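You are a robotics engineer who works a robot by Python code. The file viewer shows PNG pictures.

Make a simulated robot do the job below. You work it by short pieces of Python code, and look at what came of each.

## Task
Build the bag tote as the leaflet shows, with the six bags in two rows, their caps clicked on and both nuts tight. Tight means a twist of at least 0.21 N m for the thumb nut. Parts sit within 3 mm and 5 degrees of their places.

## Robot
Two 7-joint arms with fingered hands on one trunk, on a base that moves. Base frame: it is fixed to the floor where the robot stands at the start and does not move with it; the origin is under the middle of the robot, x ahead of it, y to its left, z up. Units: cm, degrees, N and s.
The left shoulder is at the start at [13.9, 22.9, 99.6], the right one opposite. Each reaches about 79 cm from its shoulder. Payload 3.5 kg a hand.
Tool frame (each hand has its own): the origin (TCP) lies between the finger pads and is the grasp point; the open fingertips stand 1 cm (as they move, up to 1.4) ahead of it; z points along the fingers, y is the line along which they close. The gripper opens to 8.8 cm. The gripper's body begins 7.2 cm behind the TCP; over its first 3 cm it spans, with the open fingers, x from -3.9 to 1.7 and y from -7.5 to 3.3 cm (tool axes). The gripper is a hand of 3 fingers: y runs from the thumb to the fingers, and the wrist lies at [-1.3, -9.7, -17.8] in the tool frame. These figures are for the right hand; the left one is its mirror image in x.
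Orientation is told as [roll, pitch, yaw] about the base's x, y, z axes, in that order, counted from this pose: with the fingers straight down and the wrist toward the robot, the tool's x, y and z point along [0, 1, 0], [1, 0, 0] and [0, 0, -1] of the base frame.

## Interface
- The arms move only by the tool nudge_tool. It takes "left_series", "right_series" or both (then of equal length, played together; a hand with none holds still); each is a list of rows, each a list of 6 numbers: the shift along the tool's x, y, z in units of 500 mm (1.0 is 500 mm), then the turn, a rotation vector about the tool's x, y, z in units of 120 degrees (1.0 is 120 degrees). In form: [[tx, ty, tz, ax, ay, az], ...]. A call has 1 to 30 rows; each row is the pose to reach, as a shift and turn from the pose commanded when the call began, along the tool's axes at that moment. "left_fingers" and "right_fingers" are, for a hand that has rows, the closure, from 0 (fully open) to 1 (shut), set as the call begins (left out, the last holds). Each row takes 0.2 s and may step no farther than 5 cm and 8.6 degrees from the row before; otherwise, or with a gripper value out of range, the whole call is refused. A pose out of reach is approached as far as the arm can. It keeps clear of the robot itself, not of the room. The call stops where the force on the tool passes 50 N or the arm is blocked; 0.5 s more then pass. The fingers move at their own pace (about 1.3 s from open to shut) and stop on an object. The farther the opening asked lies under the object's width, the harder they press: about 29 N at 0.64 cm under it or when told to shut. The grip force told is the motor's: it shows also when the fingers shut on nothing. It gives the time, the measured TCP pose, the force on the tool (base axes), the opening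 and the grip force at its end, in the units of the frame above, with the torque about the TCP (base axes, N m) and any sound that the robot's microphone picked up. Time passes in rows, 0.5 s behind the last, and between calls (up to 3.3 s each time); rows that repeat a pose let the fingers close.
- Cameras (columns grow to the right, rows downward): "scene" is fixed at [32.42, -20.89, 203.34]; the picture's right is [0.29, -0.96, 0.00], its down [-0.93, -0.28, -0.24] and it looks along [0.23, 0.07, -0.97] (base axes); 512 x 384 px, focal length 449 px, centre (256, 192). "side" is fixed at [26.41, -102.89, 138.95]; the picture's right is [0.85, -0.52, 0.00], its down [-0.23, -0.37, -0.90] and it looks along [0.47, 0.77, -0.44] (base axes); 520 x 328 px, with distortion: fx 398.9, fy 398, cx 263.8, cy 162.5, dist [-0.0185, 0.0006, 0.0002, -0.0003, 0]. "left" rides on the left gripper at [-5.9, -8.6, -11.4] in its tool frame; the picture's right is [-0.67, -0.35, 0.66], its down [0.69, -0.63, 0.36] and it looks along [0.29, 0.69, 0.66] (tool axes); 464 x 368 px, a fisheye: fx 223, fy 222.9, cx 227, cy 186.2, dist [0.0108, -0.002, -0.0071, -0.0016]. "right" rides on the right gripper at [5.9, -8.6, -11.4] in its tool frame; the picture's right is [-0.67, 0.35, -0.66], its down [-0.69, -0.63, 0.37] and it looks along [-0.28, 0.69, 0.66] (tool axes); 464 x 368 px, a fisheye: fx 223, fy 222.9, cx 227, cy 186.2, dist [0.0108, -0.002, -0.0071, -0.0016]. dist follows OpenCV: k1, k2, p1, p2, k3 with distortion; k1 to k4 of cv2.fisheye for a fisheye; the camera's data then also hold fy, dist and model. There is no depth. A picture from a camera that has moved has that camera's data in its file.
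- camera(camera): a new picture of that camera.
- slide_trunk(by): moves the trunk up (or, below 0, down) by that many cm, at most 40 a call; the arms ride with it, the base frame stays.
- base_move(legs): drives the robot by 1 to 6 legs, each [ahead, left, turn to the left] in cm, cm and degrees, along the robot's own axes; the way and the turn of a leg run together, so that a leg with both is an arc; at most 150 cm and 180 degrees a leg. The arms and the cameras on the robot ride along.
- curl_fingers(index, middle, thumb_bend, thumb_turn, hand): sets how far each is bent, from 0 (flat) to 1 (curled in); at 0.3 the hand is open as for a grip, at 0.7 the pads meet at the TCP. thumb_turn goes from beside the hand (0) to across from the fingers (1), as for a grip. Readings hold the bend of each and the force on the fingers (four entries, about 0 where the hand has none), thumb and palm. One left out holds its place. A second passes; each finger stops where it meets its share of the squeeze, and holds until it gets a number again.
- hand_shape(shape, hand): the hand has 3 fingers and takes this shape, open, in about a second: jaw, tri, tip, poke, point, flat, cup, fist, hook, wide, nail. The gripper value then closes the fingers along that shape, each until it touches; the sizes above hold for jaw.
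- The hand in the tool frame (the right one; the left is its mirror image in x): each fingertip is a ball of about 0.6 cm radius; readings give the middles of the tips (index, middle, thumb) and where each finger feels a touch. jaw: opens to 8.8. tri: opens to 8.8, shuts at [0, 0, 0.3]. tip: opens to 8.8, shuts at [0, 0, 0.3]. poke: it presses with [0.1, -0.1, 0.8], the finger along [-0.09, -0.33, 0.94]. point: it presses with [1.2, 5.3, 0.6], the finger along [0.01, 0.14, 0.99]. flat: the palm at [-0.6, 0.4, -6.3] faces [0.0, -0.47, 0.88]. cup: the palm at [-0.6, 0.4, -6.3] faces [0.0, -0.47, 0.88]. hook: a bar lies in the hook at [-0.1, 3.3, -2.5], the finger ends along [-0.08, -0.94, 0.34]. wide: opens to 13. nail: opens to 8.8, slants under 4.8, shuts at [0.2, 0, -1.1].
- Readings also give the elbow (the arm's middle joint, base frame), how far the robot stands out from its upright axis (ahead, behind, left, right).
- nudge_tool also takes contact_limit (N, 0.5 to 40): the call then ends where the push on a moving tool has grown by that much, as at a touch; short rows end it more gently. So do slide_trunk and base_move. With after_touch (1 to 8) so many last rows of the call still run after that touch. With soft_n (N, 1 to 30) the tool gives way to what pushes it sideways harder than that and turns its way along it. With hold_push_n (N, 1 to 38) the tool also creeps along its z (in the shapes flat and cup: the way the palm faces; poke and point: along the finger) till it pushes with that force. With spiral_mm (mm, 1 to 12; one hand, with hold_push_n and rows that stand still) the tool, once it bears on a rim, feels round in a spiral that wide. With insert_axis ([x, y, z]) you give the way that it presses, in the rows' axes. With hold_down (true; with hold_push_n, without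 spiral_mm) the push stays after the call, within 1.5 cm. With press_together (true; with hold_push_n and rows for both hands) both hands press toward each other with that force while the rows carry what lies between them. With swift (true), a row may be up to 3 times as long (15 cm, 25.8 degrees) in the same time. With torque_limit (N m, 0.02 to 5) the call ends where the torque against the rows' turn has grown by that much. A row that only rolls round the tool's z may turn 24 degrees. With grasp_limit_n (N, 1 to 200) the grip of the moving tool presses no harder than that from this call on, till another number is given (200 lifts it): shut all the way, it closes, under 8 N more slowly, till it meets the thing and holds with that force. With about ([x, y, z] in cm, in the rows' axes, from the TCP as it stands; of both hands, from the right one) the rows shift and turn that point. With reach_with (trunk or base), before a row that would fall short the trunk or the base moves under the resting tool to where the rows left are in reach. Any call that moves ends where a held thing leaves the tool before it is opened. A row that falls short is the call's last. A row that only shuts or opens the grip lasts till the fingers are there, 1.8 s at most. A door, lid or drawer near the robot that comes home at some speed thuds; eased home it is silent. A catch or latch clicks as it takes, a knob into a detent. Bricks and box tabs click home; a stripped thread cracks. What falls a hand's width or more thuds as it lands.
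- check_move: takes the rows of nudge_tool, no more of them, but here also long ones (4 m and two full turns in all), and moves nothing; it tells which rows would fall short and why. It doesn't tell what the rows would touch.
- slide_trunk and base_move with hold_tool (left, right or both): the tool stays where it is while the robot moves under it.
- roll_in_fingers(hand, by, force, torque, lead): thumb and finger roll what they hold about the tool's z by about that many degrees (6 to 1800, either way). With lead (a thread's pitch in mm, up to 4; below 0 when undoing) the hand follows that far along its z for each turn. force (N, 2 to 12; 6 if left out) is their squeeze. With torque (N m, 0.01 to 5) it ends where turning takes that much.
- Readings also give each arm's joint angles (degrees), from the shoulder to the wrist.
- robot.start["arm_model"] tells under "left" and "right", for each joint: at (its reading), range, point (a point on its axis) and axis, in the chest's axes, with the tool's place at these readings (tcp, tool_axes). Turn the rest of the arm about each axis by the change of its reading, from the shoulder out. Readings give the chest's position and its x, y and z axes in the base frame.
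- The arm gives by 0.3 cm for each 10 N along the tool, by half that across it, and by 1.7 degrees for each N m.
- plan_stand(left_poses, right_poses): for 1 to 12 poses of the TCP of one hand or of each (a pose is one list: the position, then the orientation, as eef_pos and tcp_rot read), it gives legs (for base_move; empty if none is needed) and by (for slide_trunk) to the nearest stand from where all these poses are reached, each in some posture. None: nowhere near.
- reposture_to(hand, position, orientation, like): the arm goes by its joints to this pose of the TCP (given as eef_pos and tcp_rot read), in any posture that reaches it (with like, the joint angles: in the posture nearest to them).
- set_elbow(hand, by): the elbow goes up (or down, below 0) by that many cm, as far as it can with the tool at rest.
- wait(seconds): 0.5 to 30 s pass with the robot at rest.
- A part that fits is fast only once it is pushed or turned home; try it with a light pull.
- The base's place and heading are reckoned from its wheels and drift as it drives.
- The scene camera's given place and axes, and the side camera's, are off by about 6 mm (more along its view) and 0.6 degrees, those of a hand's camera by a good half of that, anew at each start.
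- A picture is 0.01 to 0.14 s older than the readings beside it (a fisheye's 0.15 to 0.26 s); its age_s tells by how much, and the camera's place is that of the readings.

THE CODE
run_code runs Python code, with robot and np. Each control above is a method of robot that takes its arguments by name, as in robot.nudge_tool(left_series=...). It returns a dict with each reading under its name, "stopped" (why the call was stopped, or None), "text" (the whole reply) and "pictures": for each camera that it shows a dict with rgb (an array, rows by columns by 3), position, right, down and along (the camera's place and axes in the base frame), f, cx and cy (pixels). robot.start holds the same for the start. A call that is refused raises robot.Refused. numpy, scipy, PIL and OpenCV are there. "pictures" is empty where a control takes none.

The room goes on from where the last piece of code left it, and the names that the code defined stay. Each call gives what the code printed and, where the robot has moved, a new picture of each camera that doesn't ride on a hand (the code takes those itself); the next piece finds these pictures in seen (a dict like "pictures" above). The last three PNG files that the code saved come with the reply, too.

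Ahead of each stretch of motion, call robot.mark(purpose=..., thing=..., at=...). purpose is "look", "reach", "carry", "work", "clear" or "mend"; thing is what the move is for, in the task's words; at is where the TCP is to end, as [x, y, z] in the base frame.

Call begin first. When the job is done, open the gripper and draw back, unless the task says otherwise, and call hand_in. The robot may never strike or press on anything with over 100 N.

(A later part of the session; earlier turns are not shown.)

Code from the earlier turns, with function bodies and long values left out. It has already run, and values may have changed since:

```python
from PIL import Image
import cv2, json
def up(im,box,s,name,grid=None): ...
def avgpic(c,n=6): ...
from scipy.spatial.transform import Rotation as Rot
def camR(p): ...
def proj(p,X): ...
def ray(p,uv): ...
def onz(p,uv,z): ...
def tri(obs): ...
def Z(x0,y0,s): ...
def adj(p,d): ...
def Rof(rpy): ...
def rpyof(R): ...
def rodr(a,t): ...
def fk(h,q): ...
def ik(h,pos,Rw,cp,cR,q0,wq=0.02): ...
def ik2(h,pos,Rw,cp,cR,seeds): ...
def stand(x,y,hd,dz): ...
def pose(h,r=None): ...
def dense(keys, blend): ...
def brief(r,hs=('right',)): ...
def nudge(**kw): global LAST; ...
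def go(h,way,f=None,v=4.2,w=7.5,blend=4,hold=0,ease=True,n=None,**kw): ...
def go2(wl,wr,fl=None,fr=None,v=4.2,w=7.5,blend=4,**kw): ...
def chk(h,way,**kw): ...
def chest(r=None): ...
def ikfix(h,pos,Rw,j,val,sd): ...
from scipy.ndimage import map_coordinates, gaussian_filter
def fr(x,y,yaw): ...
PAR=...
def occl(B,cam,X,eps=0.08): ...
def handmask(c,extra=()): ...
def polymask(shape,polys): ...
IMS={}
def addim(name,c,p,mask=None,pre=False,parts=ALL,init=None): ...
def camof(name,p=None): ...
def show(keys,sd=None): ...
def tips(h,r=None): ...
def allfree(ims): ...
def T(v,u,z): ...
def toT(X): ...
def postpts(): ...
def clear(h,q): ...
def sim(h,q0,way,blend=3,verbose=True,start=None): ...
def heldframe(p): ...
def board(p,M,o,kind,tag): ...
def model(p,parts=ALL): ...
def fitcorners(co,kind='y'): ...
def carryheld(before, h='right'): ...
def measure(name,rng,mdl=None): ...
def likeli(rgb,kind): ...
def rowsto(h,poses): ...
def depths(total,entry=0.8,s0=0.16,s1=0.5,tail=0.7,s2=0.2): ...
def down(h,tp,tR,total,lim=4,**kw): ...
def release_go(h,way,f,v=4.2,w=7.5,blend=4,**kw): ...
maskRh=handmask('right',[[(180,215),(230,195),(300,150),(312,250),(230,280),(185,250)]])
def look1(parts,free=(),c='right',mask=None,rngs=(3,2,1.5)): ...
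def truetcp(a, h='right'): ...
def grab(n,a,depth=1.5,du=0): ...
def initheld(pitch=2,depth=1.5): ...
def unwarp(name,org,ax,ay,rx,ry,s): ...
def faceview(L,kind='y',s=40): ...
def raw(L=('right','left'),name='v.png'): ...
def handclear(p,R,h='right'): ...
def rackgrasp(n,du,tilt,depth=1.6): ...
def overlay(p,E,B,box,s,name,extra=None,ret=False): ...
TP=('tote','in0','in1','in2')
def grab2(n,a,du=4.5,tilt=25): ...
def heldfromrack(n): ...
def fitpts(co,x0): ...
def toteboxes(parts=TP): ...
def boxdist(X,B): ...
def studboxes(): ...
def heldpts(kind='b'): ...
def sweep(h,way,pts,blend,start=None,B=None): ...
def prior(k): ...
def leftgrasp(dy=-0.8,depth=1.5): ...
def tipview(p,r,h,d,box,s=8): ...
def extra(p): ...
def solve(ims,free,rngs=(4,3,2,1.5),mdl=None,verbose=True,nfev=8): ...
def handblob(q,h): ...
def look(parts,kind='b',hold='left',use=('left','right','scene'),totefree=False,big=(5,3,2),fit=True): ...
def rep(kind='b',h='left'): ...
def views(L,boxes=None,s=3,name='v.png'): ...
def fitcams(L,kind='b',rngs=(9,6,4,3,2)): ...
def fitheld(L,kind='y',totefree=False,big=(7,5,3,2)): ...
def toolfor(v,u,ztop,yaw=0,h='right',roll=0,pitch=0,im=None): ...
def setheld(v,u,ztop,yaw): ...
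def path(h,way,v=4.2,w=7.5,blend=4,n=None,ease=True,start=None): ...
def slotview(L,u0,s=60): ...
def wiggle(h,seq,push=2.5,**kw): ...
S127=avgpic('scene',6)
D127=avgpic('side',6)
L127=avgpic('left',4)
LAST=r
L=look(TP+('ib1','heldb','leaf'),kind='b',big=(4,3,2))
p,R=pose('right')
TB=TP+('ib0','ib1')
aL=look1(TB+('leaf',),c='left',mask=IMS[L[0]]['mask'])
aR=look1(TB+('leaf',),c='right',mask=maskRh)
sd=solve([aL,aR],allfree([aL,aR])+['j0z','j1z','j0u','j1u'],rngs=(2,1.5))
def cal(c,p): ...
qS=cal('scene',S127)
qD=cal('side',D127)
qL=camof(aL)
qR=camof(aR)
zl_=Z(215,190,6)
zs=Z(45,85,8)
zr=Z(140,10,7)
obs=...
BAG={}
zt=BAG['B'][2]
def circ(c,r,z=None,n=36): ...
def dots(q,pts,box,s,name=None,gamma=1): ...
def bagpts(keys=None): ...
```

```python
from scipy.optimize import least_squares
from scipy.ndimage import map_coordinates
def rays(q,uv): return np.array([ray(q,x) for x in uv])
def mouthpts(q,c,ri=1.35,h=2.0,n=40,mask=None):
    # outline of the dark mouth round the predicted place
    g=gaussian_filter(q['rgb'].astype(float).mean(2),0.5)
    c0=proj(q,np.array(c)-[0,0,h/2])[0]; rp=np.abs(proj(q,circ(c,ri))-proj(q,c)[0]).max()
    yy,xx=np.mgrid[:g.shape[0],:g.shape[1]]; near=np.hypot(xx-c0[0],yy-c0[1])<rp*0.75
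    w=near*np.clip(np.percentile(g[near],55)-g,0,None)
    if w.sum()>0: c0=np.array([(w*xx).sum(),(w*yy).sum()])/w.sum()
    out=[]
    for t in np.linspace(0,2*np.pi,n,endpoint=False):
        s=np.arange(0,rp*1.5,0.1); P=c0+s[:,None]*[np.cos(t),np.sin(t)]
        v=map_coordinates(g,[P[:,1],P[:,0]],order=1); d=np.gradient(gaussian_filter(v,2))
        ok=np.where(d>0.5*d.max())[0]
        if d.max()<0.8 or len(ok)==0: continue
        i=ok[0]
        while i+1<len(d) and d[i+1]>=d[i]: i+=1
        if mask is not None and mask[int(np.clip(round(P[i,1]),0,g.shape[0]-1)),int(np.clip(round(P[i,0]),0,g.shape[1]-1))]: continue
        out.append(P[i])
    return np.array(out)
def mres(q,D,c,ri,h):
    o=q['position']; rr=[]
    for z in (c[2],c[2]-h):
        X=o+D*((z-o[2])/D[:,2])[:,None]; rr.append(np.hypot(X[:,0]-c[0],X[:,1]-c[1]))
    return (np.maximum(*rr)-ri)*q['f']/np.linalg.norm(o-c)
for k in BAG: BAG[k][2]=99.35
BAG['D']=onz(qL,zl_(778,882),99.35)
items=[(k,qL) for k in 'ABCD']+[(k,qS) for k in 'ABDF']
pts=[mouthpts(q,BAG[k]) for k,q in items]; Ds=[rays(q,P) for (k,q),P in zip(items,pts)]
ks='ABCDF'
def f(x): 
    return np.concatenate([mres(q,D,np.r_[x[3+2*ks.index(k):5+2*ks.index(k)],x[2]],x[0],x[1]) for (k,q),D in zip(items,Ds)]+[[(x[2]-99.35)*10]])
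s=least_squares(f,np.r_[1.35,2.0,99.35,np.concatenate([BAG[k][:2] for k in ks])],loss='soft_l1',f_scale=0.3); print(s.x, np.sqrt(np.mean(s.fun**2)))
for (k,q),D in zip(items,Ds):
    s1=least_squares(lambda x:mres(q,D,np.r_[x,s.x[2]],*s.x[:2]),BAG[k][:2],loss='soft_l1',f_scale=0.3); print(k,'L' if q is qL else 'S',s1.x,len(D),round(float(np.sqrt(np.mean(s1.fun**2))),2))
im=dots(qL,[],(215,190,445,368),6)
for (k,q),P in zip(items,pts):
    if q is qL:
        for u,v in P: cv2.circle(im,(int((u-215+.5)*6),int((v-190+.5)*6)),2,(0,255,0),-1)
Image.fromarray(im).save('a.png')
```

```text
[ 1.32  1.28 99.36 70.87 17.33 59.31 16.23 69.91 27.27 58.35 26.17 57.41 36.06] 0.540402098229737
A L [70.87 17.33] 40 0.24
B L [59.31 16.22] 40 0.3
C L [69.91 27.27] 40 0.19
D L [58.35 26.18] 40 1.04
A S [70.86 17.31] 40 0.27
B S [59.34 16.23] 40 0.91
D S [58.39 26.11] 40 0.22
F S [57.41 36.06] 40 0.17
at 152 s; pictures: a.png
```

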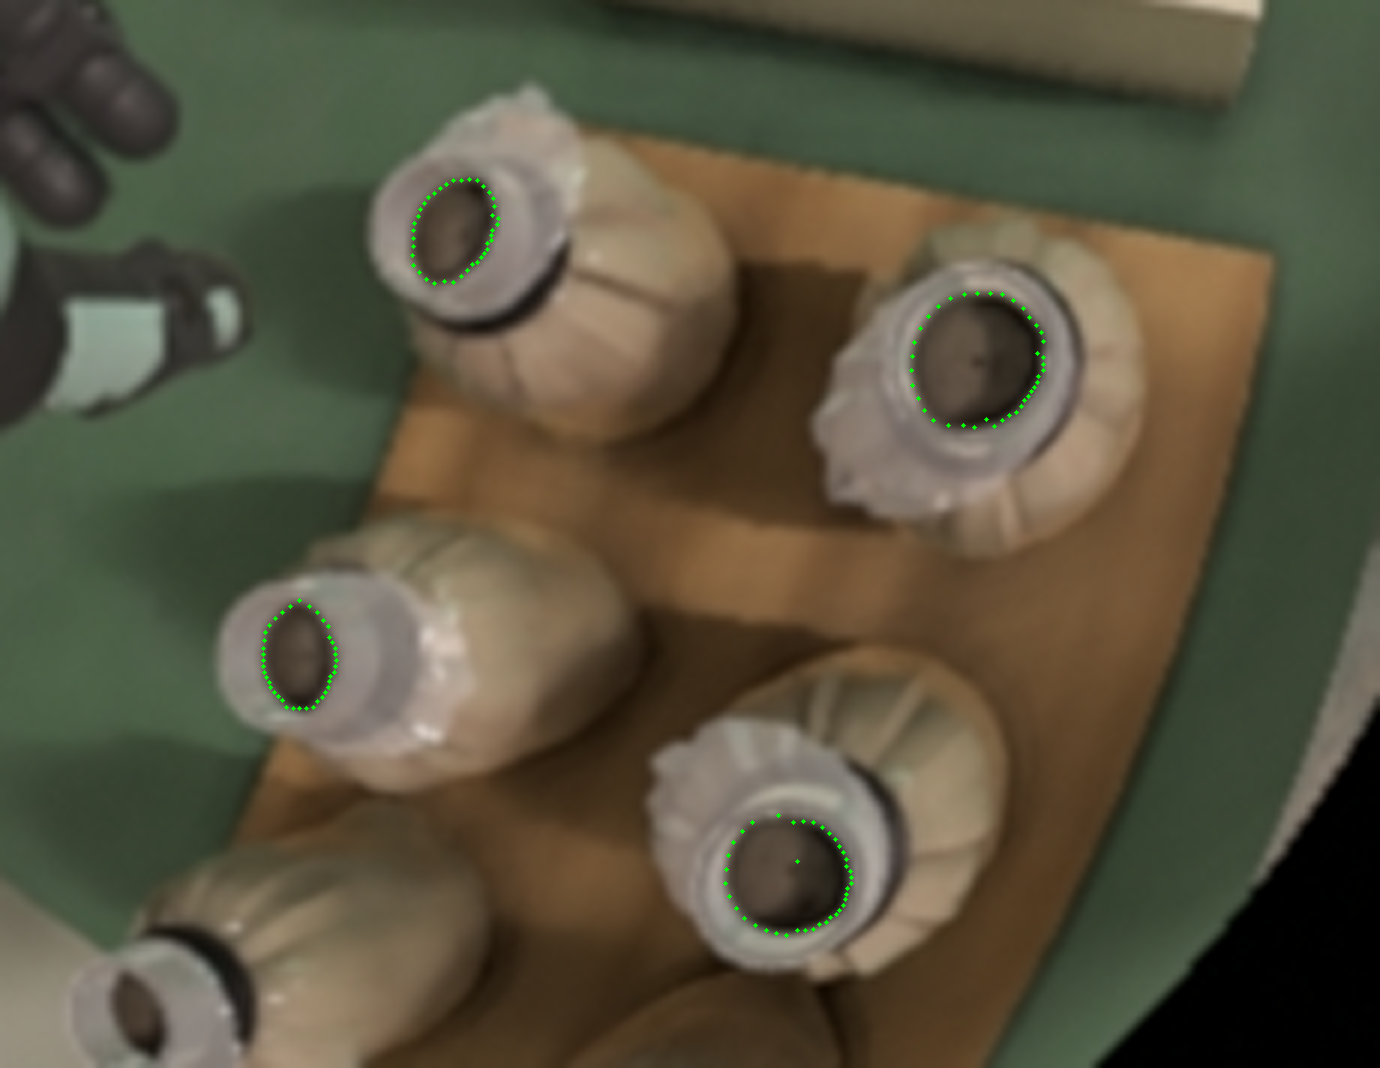

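```python
RI,HN=1.32,1.28
for i,k in enumerate(ks): BAG[k]=np.r_[s.x[3+2*i:5+2*i],99.36]
def mouth(q,c,mask=None,it=2,verbose=True):
    c=np.array(c,float)
    for _ in range(it):
        P=mouthpts(q,c,RI,HN,mask=mask); D=rays(q,P)
        s1=least_squares(lambda x:mres(q,D,np.r_[x,c[2]],RI,HN),c[:2],loss='cauchy',f_scale=0.3); c[:2]=s1.x
    if verbose: print('mouth',c,'n',len(D),'med res',round(float(np.median(np.abs(s1.fun))),2))
    return c
BAG['E']=mouth(qL,[69.0,36.9,99.36])
CELL={'A':(4.5,-9),'B':(-4.5,-9),'C':(4.5,0),'D':(-4.5,0),'E':(4.5,9),'F':(-4.5,9)}
YP={'A':-30,'B':-30,'C':-20,'D':-25,'E':-5,'F':-15}; YQ={'A':-35,'B':-15,'C':-30,'D':-30,'E':5,'F':-30}
ZG=98.5
def bagway(k,p,R,yq=None,zh=94.0):
    v,u=CELL[k]; sg=np.sign(v); lift=zh-85.65; z=p[2]+lift
    yq=YQ[k] if yq is None else yq; y0=rpyof(R)[2]; Rz=lambda f:Rot.from_euler('z',(yq-y0)*f,degrees=True).as_matrix()@R
    w=[(np.r_[p[:2],z+0.6],R),(T(sg*8.3,17.5,z+0.8),Rz(0.4)),(T(sg*8.0,11.0 if u<9 else 12.0,z+0.8),Rz(0.7)),(T(v,u,z),Rz(1))]
    return w
q=np.array(LAST['left_joint angles']); st=pose('left')
for k in 'ABCDEF':
    g=np.r_[BAG[k][:2],ZG]; Rg=Rof([0,0,YP[k]]); print('--',k)
    q=sim('left',q,[(np.r_[st[0][:2],max(st[0][2],109)],st[1]),(g+[0,0,10],Rg),(g,Rg)],start=st)
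    w=bagway(k,g,Rg); pl=T(*CELL[k],ZG+0.48)
    q=sim('left',q,w+[(pl,w[-1][1])],start=(g,Rg)); st=(pl,w[-1][1]); print(handclear(pl,w[-1][1],'left'))
```

```text
mouth [68.94 37.24 99.36] n 40 med res 0.18
-- A
[107.  92. -92. 107. 116. -54.  22.] elbow [ 37.79  37.69 119.15] min clear [35.7 20.2 16.6 16.3] margin 30
[123.  40. -96.  91. 102. -57.  65.] elbow [ 52.8   15.44 122.6 ] min clear [17.  15.4 12.3 11.7] margin 37
{'knuckle': 2.9, 'palm': 4.9, 'flange': 7.9, 'wrist': 11.5, 'cam': 6.7}
-- B
[ 118.  110. -101.  133.  109.  -56.   34.] elbow [ 28.77  40.28 119.18] min clear [18.3 16.8 13.4 12.7] margin 11
[132.  38. -97. 110.  98. -75. 113.] elbow [ 50.94  13.25 126.69] min clear [21.9 19.7 14.4 13.7] margin 9
{'knuckle': 1.5, 'palm': 5.6, 'flange': 9.9, 'wrist': 14.3, 'cam': 11.6}
-- C
[107. 102. -96. 102. 120. -54.  16.] elbow [ 33.11  39.5  118.94] min clear [23.3 21.1 15.8 14.9] margin 27
[120.  55. -95. 104.  98. -59.  68.] elbow [ 50.53  23.27 122.43] min clear [20.2 12.9 11.5 10.7] margin 36
{'knuckle': 10.5, 'palm': 8.4, 'flange': 6.8, 'wrist': 8.5, 'cam': 12.7}
-- D
[ 119.  123. -105.  125.  119.  -59.   15.] elbow [ 22.41  40.88 117.08] min clear [21.3 14.6 12.6 11.7] margin 19
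[122.  60. -92. 124.  93. -67.  88.] elbow [ 49.02  24.96 123.68] min clear [23.  17.5 14.3 13.5] margin 10
{'knuckle': 9.8, 'palm': 9.1, 'flange': 9.6, 'wrist': 12.8, 'cam': 16.9}
-- E
[ 109.  107. -101.   95.  119.  -55.   17.] elbow [ 30.23  40.2  118.73] min clear [24.2 18.8 15.6 14.7] margin 21
[ 125.   63. -102.  113.   96.  -79.  109.] elbow [ 47.91  26.24 124.26] min clear [23.9 12.7  7.8  6.8] margin 31
{'knuckle': 3.4, 'palm': 1.8, 'flange': 3.2, 'wrist': 7.5, 'cam': 10.0}
-- F
[ 128.  130. -113.  114.  122.  -67.    9.] elbow [ 19.22  40.84 114.44] min clear [25.  14.4  9.4  8.3] margin 17
[120.  78. -94. 131.  95. -62.  74.] elbow [ 43.28  32.69 122.53] min clear [29.4 16.3 11.4 10.6] margin 9
{'knuckle': 2.8, 'palm': 3.0, 'flange': 6.8, 'wrist': 10.9, 'cam': 12.5}
at 152 s; pictures: none, as the robot has not moved
```

```python
YQ['B']=-10
pr,Rr=pose('right'); wr=[(pr+[0,0,19],Rr),([66,-33,112],[0,0,30])]
sim('right',LAST['right_joint angles'],wr,blend=5)
pt,Rt=truetcp(aL,'left'); p,R=pose('left'); offL=p-pt; print(offL)
def neckpose(k,dz=0):
    Rg=Rof([0,0,YP[k]]); return np.r_[BAG[k][:2],ZG+dz]-Rg@[0.15,0,0], Rg
g,Rg=neckpose('A'); g=g+offL
wl=[(g+[0,0,8],Rg),(g+[0,0,2.5],Rg)]
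robot.mark(purpose='reach',thing='first bag',at=list(g))
n=max(len(path('left',wl)),len(path('right',wr,blend=5)))
rl=path('left',wl,n=n); rr=path('right',wr,blend=5,n=n)
r=nudge(left_series=rl+[rl[-1]],right_series=rr+[rr[-1]],left_fingers=0.42)
print(r['left_fingertips'])
raw()
```

```text
[ 138.   87. -101.  111.  129.  -70.   40.] elbow [ 37.03 -58.19 126.  ] min clear [15.5 10.  12.6 12.7] margin 11
[ 0.05 -0.16 -0.07]
t=155.9 stopped=None
 left: pos [70.84, 16.97, 101.11] rot [-0.1, 0.1, -30.0] F [-1.1, 0.2, 0.0] T [0.01, -0.03, 0.0] w 5.02 grip 0.1 ff [0.0, 0.1, 0.0, 0.0, 0.0, 0.1] q [108.7, 91.8, -89.7, 105.7, 118.9, -58.4, 22.8]
 right: pos [65.87, -32.98, 111.91] rot [0.2, -0.1, 29.7] F [0.1, 0.0, -0.7] T [0.02, 0.0, 0.03] w 1.27 grip 0.0 ff [0.1, 0.1, 0.0, 0.0, 0.0, 0.1] q [127.3, 87.9, -87.7, 111.4, 127.0, -75.1, 44.2]
  >> left joints allow a turn about the tool's z of: [70.0, -130.0] | right joints allow a turn about the tool's z of: [120.0, -50.0]
[[-0.53, 3.13, 0.23], [0.82, 3.09, 0.25], [0.1, -3.27, 0.22]]
at 156 s; pictures: scene, side, v.png
```

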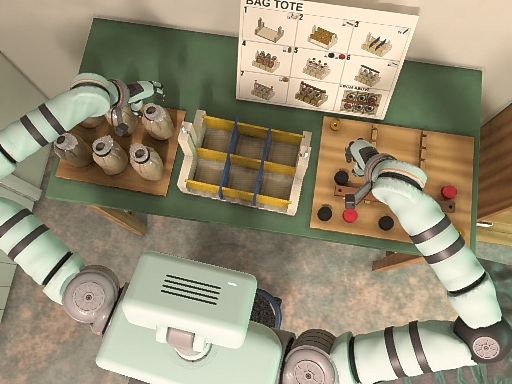

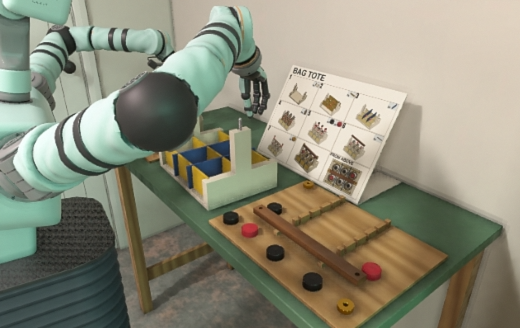

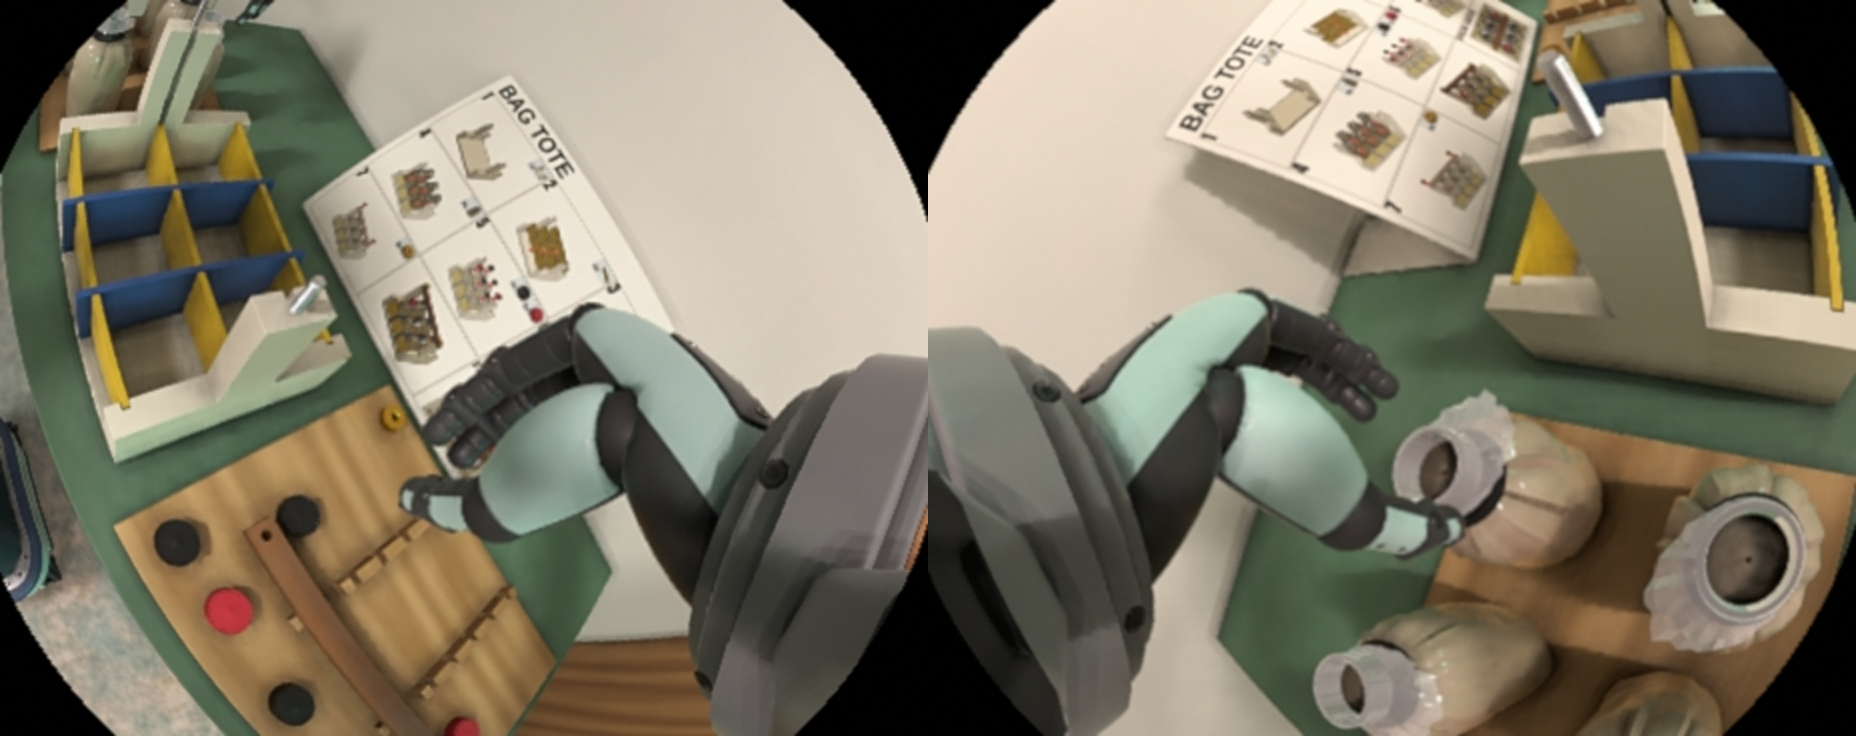

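```python
def polymask(P,shape=(368,464)):
    m=np.zeros(shape,np.uint8); cv2.fillPoly(m,[np.array(P,np.int32)],1); return m>0
fishm=polymask([(0,0),(464,0),(464,368),(0,368)])&(cv2.dilate((L127['rgb'].max(2)<12).astype(np.uint8),np.ones((7,7),np.uint8))>0)
maskLo=handmask('left')|polymask([(0,155),(100,160),(160,138),(205,155),(245,190),(240,222),(228,235),(272,248),(274,275),(235,285),(200,282),(150,250),(112,300),(95,368),(0,368)])
a=look1(TB+('leaf',),c='left',mask=maskLo); q=camof(a)
for k in 'ABC': print(k,mouth(q,BAG[k],verbose=False)-BAG[k])
pt,Rt=truetcp(a,'left'); print(pt,rpyof(Rt),pose('left')[0]-pt)
E,B=model(PAR,IMS[a]['parts']); overlay(q,E,B,(100,0,464,368),3,'v.png',extra=np.vstack([circ(BAG[k],1.6) for k in 'ABC']))
```

```text
{'l55': (434, 0.16)}
l55 [-0.01  0.1  -0.11 -0.14 -0.03  0.05]
A [0.01 0.   0.  ]
B [ 0.01 -0.02  0.  ]
C [0.02 0.01 0.  ]
[ 70.74  17.12 101.16] [  0.01   0.19 -29.93] [ 0.1  -0.15 -0.05]
at 156 s; pictures: v.png
```

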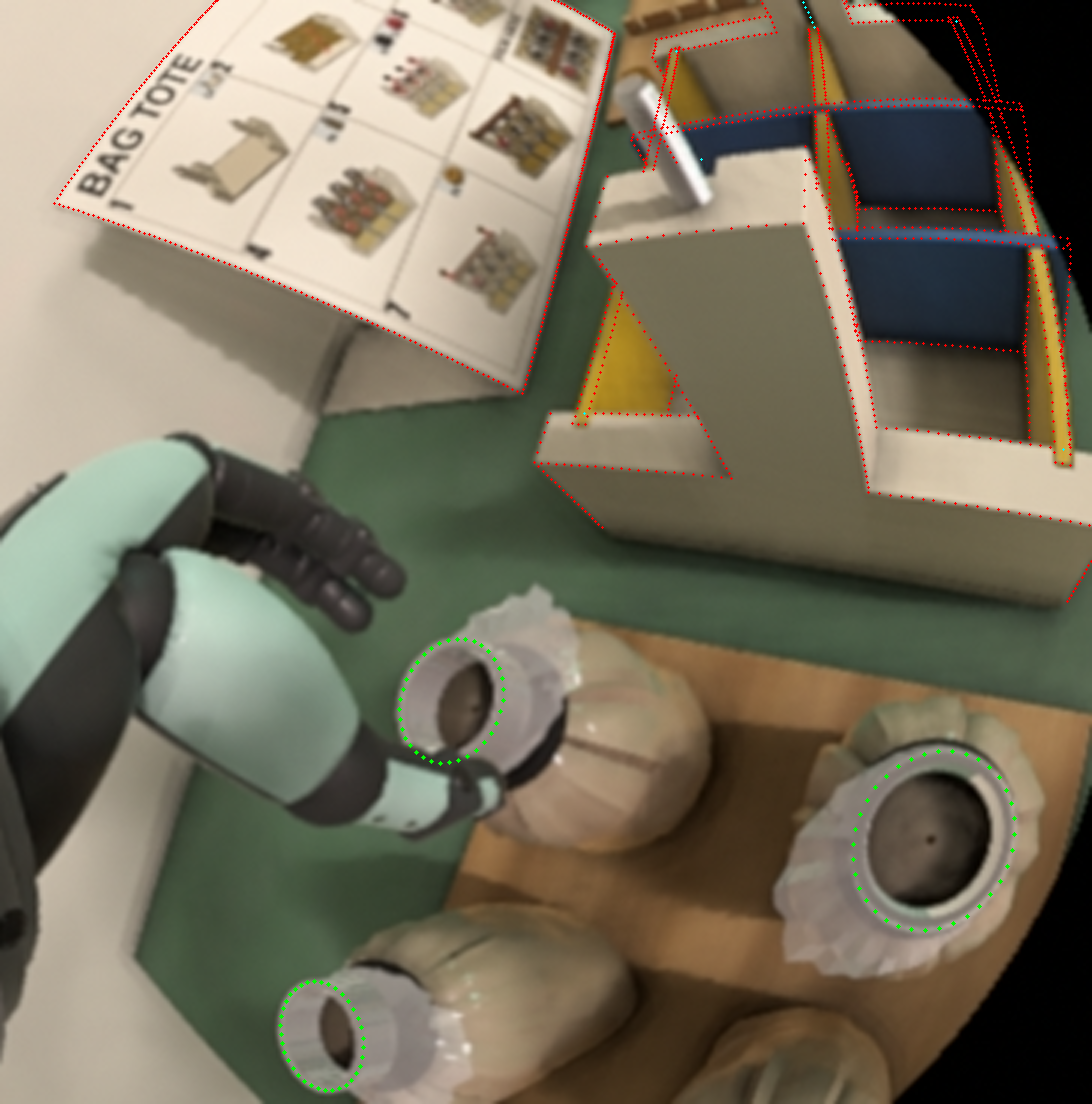

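```python
p,R=pose('left'); offL=p-pt; g,Rg=neckpose('A'); D=Rg@Rt.T
r=go('left',[(g+offL,D@R)],v=1.2,contact_limit=4)
if not r['stopped']:
    r=nudge(left_series=[[0]*6],left_fingers=1.0,grasp_limit_n=15); print(r['left_fingertips'],r.get('left_touch'))
a=look1(TB+('leaf',),c='left',mask=maskLo); q=camof(a)
for k in 'ABC': print(k,mouth(q,BAG[k],verbose=False)-BAG[k])
pt,Rt=truetcp(a,'left'); print(pt,rpyof(Rt),pose('left')[0]-pt)
_=dots(q,[np.vstack([circ(BAG[k],1.6) for k in 'ABC']),circ(BAG['A'],3.6,85.7)],(100,100,464,368),4,'v.png')
```

```text
t=157.7 stopped=None
 left: pos [70.89, 17.06, 98.44] rot [-0.1, 0.1, -30.0] F [-0.1, -0.6, -0.1] T [-0.01, -0.01, 0.0] w 5.02 grip 0.0 ff [0.0, 0.0, 0.0, 0.1, 0.0, 0.0] q [105.4, 91.5, -90.3, 106.8, 115.0, -54.0, 22.4]
  >> left joints allow a turn about the tool's z of: [70.0, -130.0]
t=159.0 stopped=None
 left: pos [70.9, 17.06, 98.46] rot [-0.1, 0.1, -30.0] F [0.8, -0.7, 0.9] T [0.01, 0.01, 0.0] w 3.15 grip 3.3 ff [0.1, 0.7, 0.0, 0.1, 0.4, 0.0] q [105.4, 91.5, -90.3, 106.8, 115.0, -54.0, 22.4]
  >> left joints allow a turn about the tool's z of: [70.0, -130.0]
[[-0.58, 2.79, 0.32], [0.91, 1.47, 0.36], [-0.02, -2.37, 0.32]] [None, [0.75, 1.14, 0.41], [-0.1, -1.77, 0.28]]
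{'l56': (336, 0.16)}
l56 [ 0.01  0.16 -0.1  -0.22 -0.13  0.14]
A [-0.05 -0.    0.  ]
B [-0.   -0.01  0.  ]
C [0.01 0.04 0.  ]
[70.8  17.28 98.48] [  0.15   0.2  -29.9 ] [ 0.1  -0.22 -0.02]
at 159 s; pictures: scene, side, v.png
```

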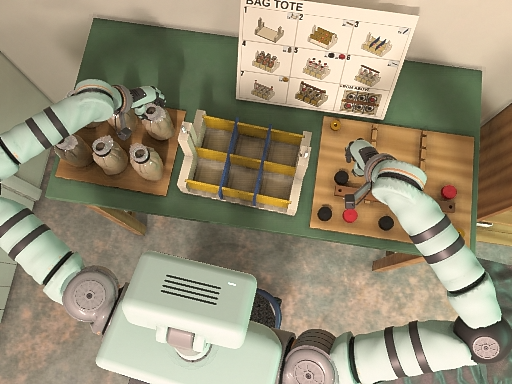

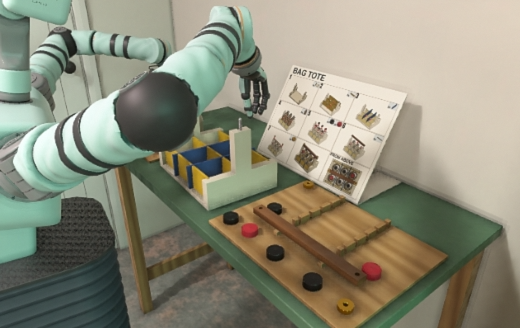

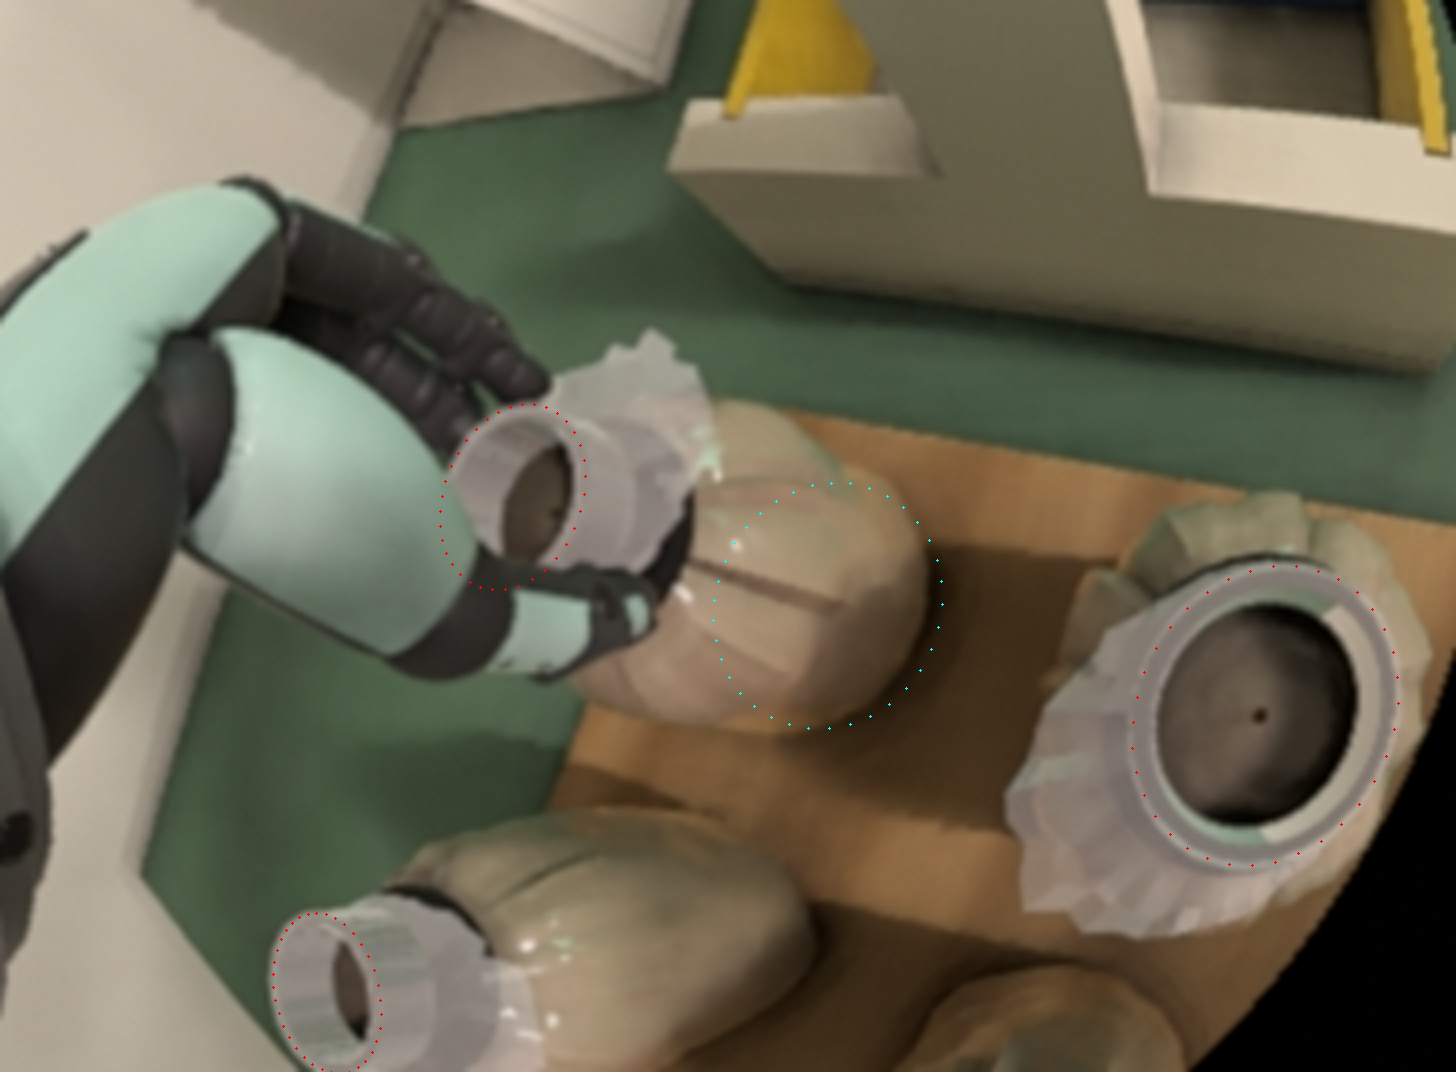

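```python
r=nudge(left_series=[[0]*6]*2,left_fingers=1.0,grasp_limit_n=15); print(r['left_fingertips'],r.get('left_touch'),r['left_bend'])
a=look1(TB+('leaf',),c='left',mask=maskLo); q=camof(a)
for k in 'ABC': print(k,mouth(q,BAG[k],verbose=False)-BAG[k])
pt,Rt=truetcp(a,'left'); print(pt,rpyof(Rt),pose('left')[0]-pt)
_=dots(q,[np.vstack([circ(BAG[k],1.6) for k in 'ABC']),circ(BAG['A'],3.6,85.7)],(100,100,464,368),4,'v.png')
```

```text
t=160.6 stopped=None
 left: pos [70.87, 16.97, 98.38] rot [-0.1, 0.1, -30.0] F [-0.1, 0.7, -0.1] T [-0.01, -0.02, 0.03] w 2.17 grip 10.8 ff [2.8, 5.5, 0.0, 0.1, 7.9, 0.0] q [105.5, 91.5, -90.3, 107.0, 114.8, -54.0, 22.7]
  >> left joints allow a turn about the tool's z of: [70.0, -130.0]
[[-0.48, 1.71, 0.26], [0.9, 1.18, 0.35], [-0.14, -1.68, 0.2]] [[-0.43, 1.25, 0.36], [0.71, 0.85, 0.37], [-0.11, -1.34, 0.24]] [0.6, 0.64, 0.59, 1.0]
{'l57': (332, 0.15)}
l57 [ 0.    0.25 -0.03 -0.22 -0.09  0.04]
A [ 0.2  -0.63  0.  ]
B [-0.   -0.02  0.  ]
C [0.   0.04 0.  ]
[70.79 17.27 98.31] [  0.06   0.2  -29.85] [ 0.08 -0.3   0.07]
at 161 s; pictures: scene, side, v.png
```

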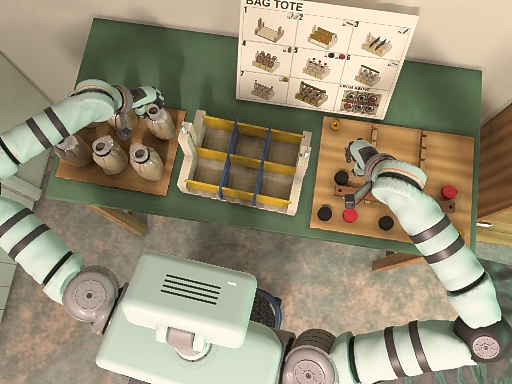

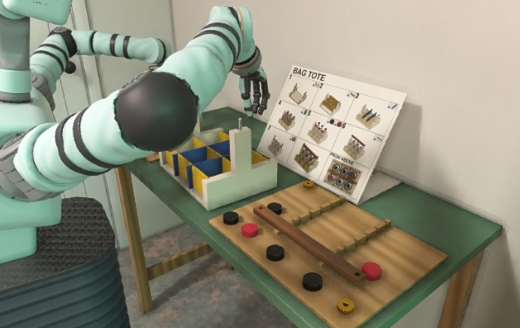

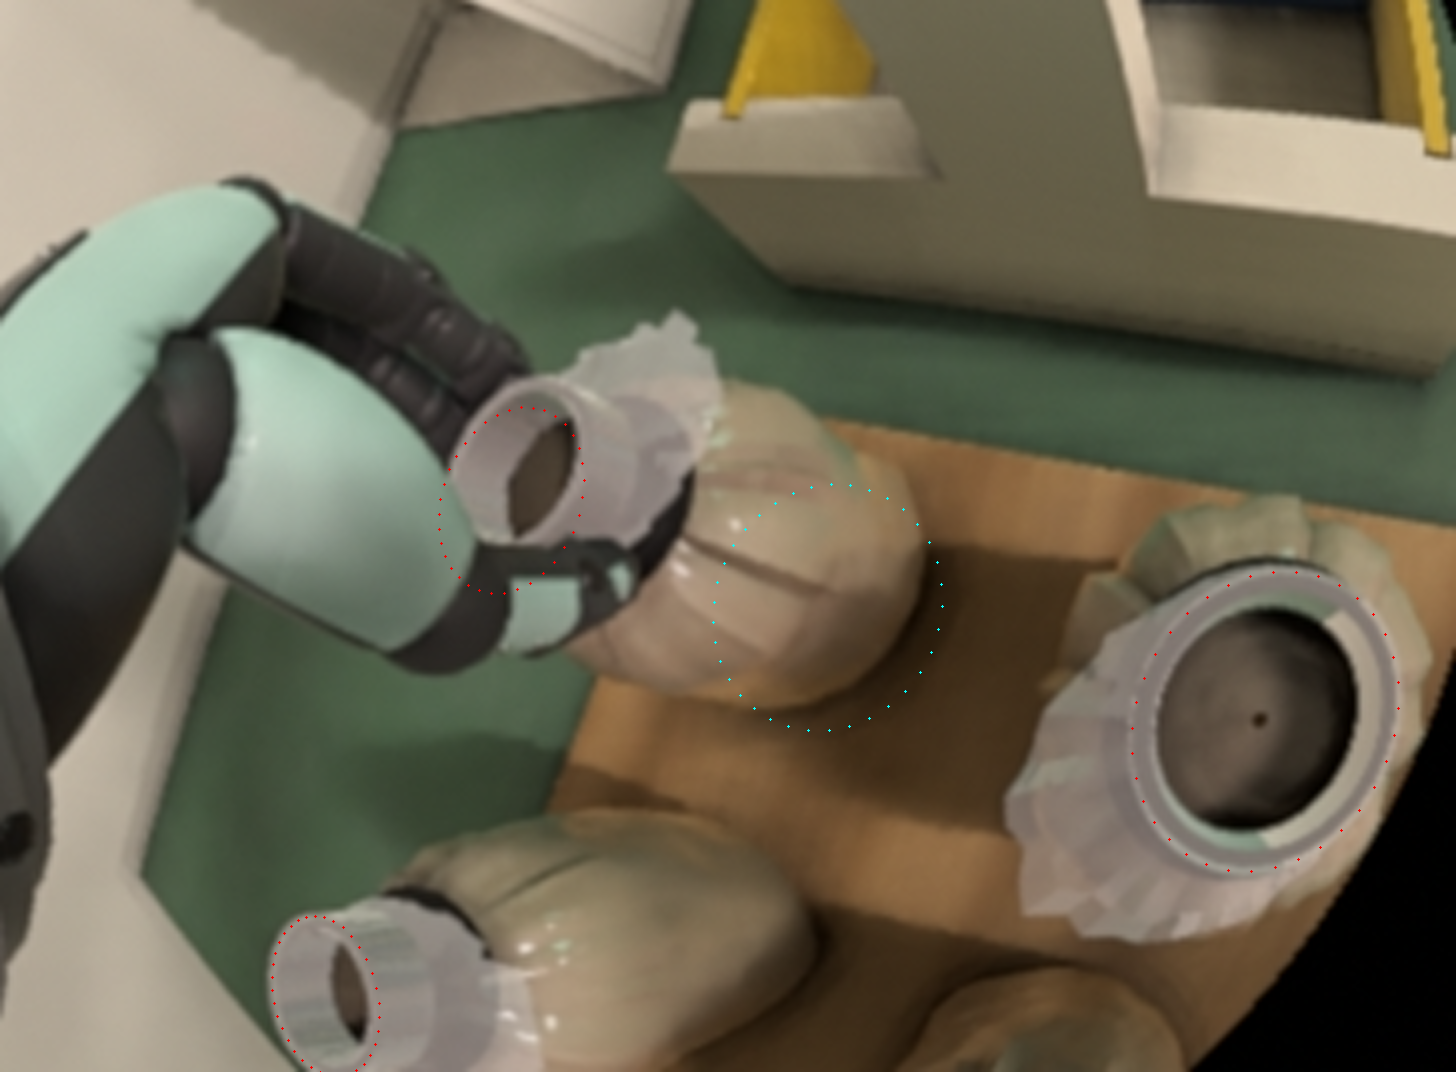

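```python
nA=mouth(q,BAG['A']+[0.2,-0.6,0]); p,R=pose('left'); inh=Rt.T@(nA-pt); print('neck in tool',inh)
w=bagway('A',p,R,zh=93.9)
Rq=w[-1][1]; d=Rq@inh; w[-1]=(w[-1][0]-[d[0],d[1],0]+np.r_[(p-pt)[:2],0],Rq)
bp=np.vstack([circ(nA,r_,z_,16) for r_,z_ in ((3.3,85.7),(3.8,87),(3.8,90),(3.8,94),(2.1,97))])
sweep('left',w,bp,3)
robot.mark(purpose='carry',thing='first bag',at=list(T(*CELL['A'],ZG+0.48)))
before=LAST
r=go('left',w,blend=3,v=3.5,hold=2); print(r['left_fingertips'],r.get('left_touch'))
raw()
```

```text
mouth [71.07 16.7  99.36] n 40 med res 0.62
neck in tool [-0.36  0.52 -1.05]
held clearance [5.4 5.4 5.4 5.4 5.4 5.1 4.1 3.  2.2 2.  2.  2.  2.  2.  2.  2.  1.9 1.9 1.8 1.8 1.7 1.6 1.6 1.5 1.5 1.4 1.4 1.5 1. ] {'knuckle': 7.3, 'palm': 8.4, 'flange': 9.8, 'wrist': 13.7, 'cam': 10.0}
t=165.0 stopped=None
 left: pos [71.91, -16.64, 106.61] rot [0.1, -0.1, -35.1] F [0.2, 0.0, -2.8] T [0.01, 0.0, -0.02] w 1.87 grip 14.6 ff [5.5, 6.8, 0.0, 0.0, 12.2, 0.0] q [127.4, 42.5, -90.7, 87.6, 113.0, -64.9, 59.5]
  >> left joints allow a turn about the tool's z of: [90.0, -80.0]
[[-0.42, 1.57, 0.2], [1.01, 1.06, 0.41], [0.04, -1.63, 0.17]] [[-0.41, 1.22, 0.19], [0.81, 0.81, 0.46], [-0.03, -1.23, 0.18]]
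at 165 s; pictures: scene, side, v.png
```

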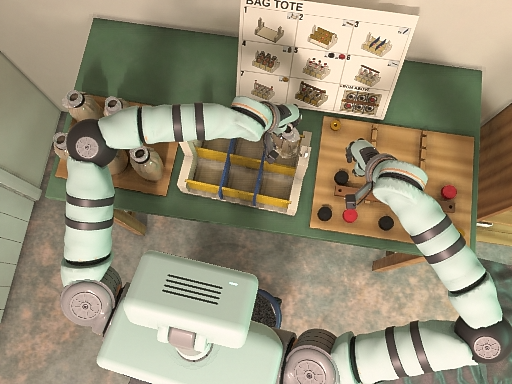

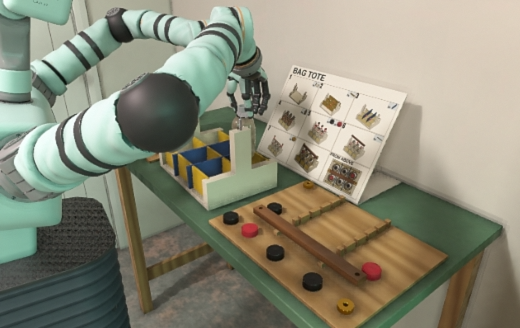

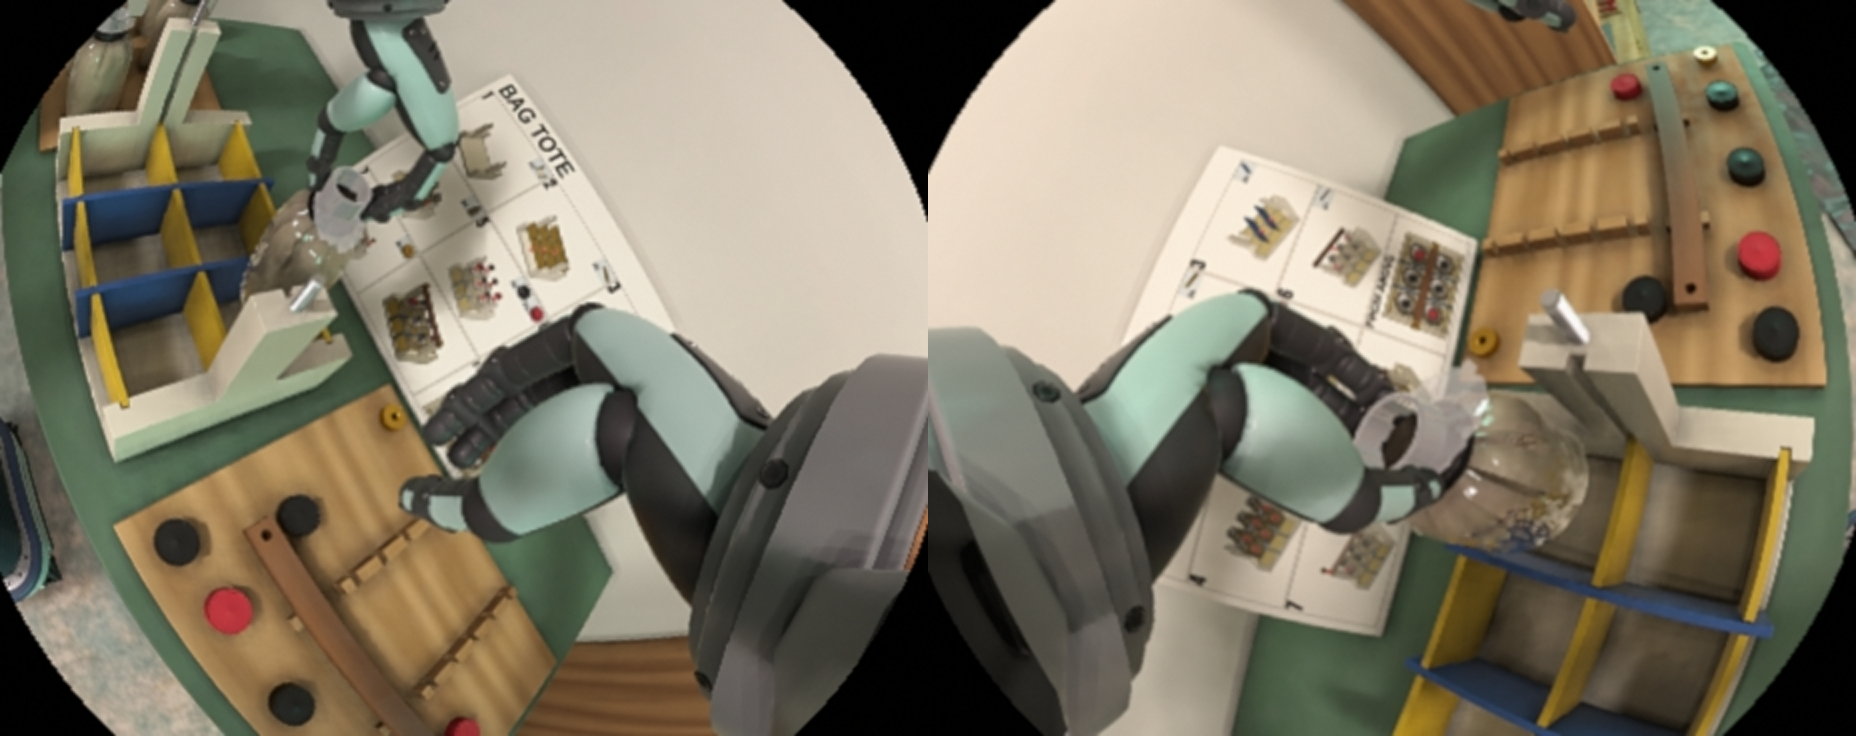

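```python
def bagmask(q,top,r=4.3):
    P=np.vstack([circ(top,r_,top[2]-d,24) for r_,d in ((3,0),(4,2),(r,6),(r,13.7))]); uv=proj(q,P)
    m=np.zeros(q['rgb'].shape[:2],np.uint8); cv2.fillConvexPoly(m,cv2.convexHull(np.clip(uv,-2000,2000).astype(np.int32)),1); return m>0
p,R=pose('left'); top=p+R@inh-[0.08,-0.25,0]
pl_=avgpic('left',3); a=look1(TB+('leaf','tray'),c='left',mask=maskLo|bagmask(cal('left',pl_),top)); q=camof(a)
pt,Rt=truetcp(a,'left'); print(pt,rpyof(Rt),p-pt); top=pt+Rt@inh; print('neck',toT(top))
pr_=avgpic('right',3); q0=cal('right',pr_); b=look1(TB+('leaf','tray'),c='right',mask=maskRh|bagmask(q0,top)|handblob(q0,'left')); q2=camof(b)
def bagrings(top): return [circ(top,1.6),circ(top,3.3,top[2]-13.4),circ(top,3.65,top[2]-9),circ(top,3.6,top[2]-6)]
dots(q,bagrings(top),(180,150,380,310),7,'a.png'); dots(q2,bagrings(top),(100,60,220,200),8,'b.png')
sc=cal('scene',avgpic('scene',4)); _=dots(sc,bagrings(top),(250,100,330,180),12,'c.png')
```

```text
{'l58': (541, 0.18)}
l58 [ 0.   -0.13 -0.16 -0.02 -0.02  0.03]
[ 71.81 -16.72 106.77] [  0.14  -0.1  -35.1 ] [ 0.1   0.08 -0.16]
neck [  4.38  -9.31 107.82]
{'r59': (520, 0.15)}
r59 [-0.13  0.04 -0.1   0.05  0.08  0.04]
at 165 s; pictures: a.png, b.png, c.png
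```

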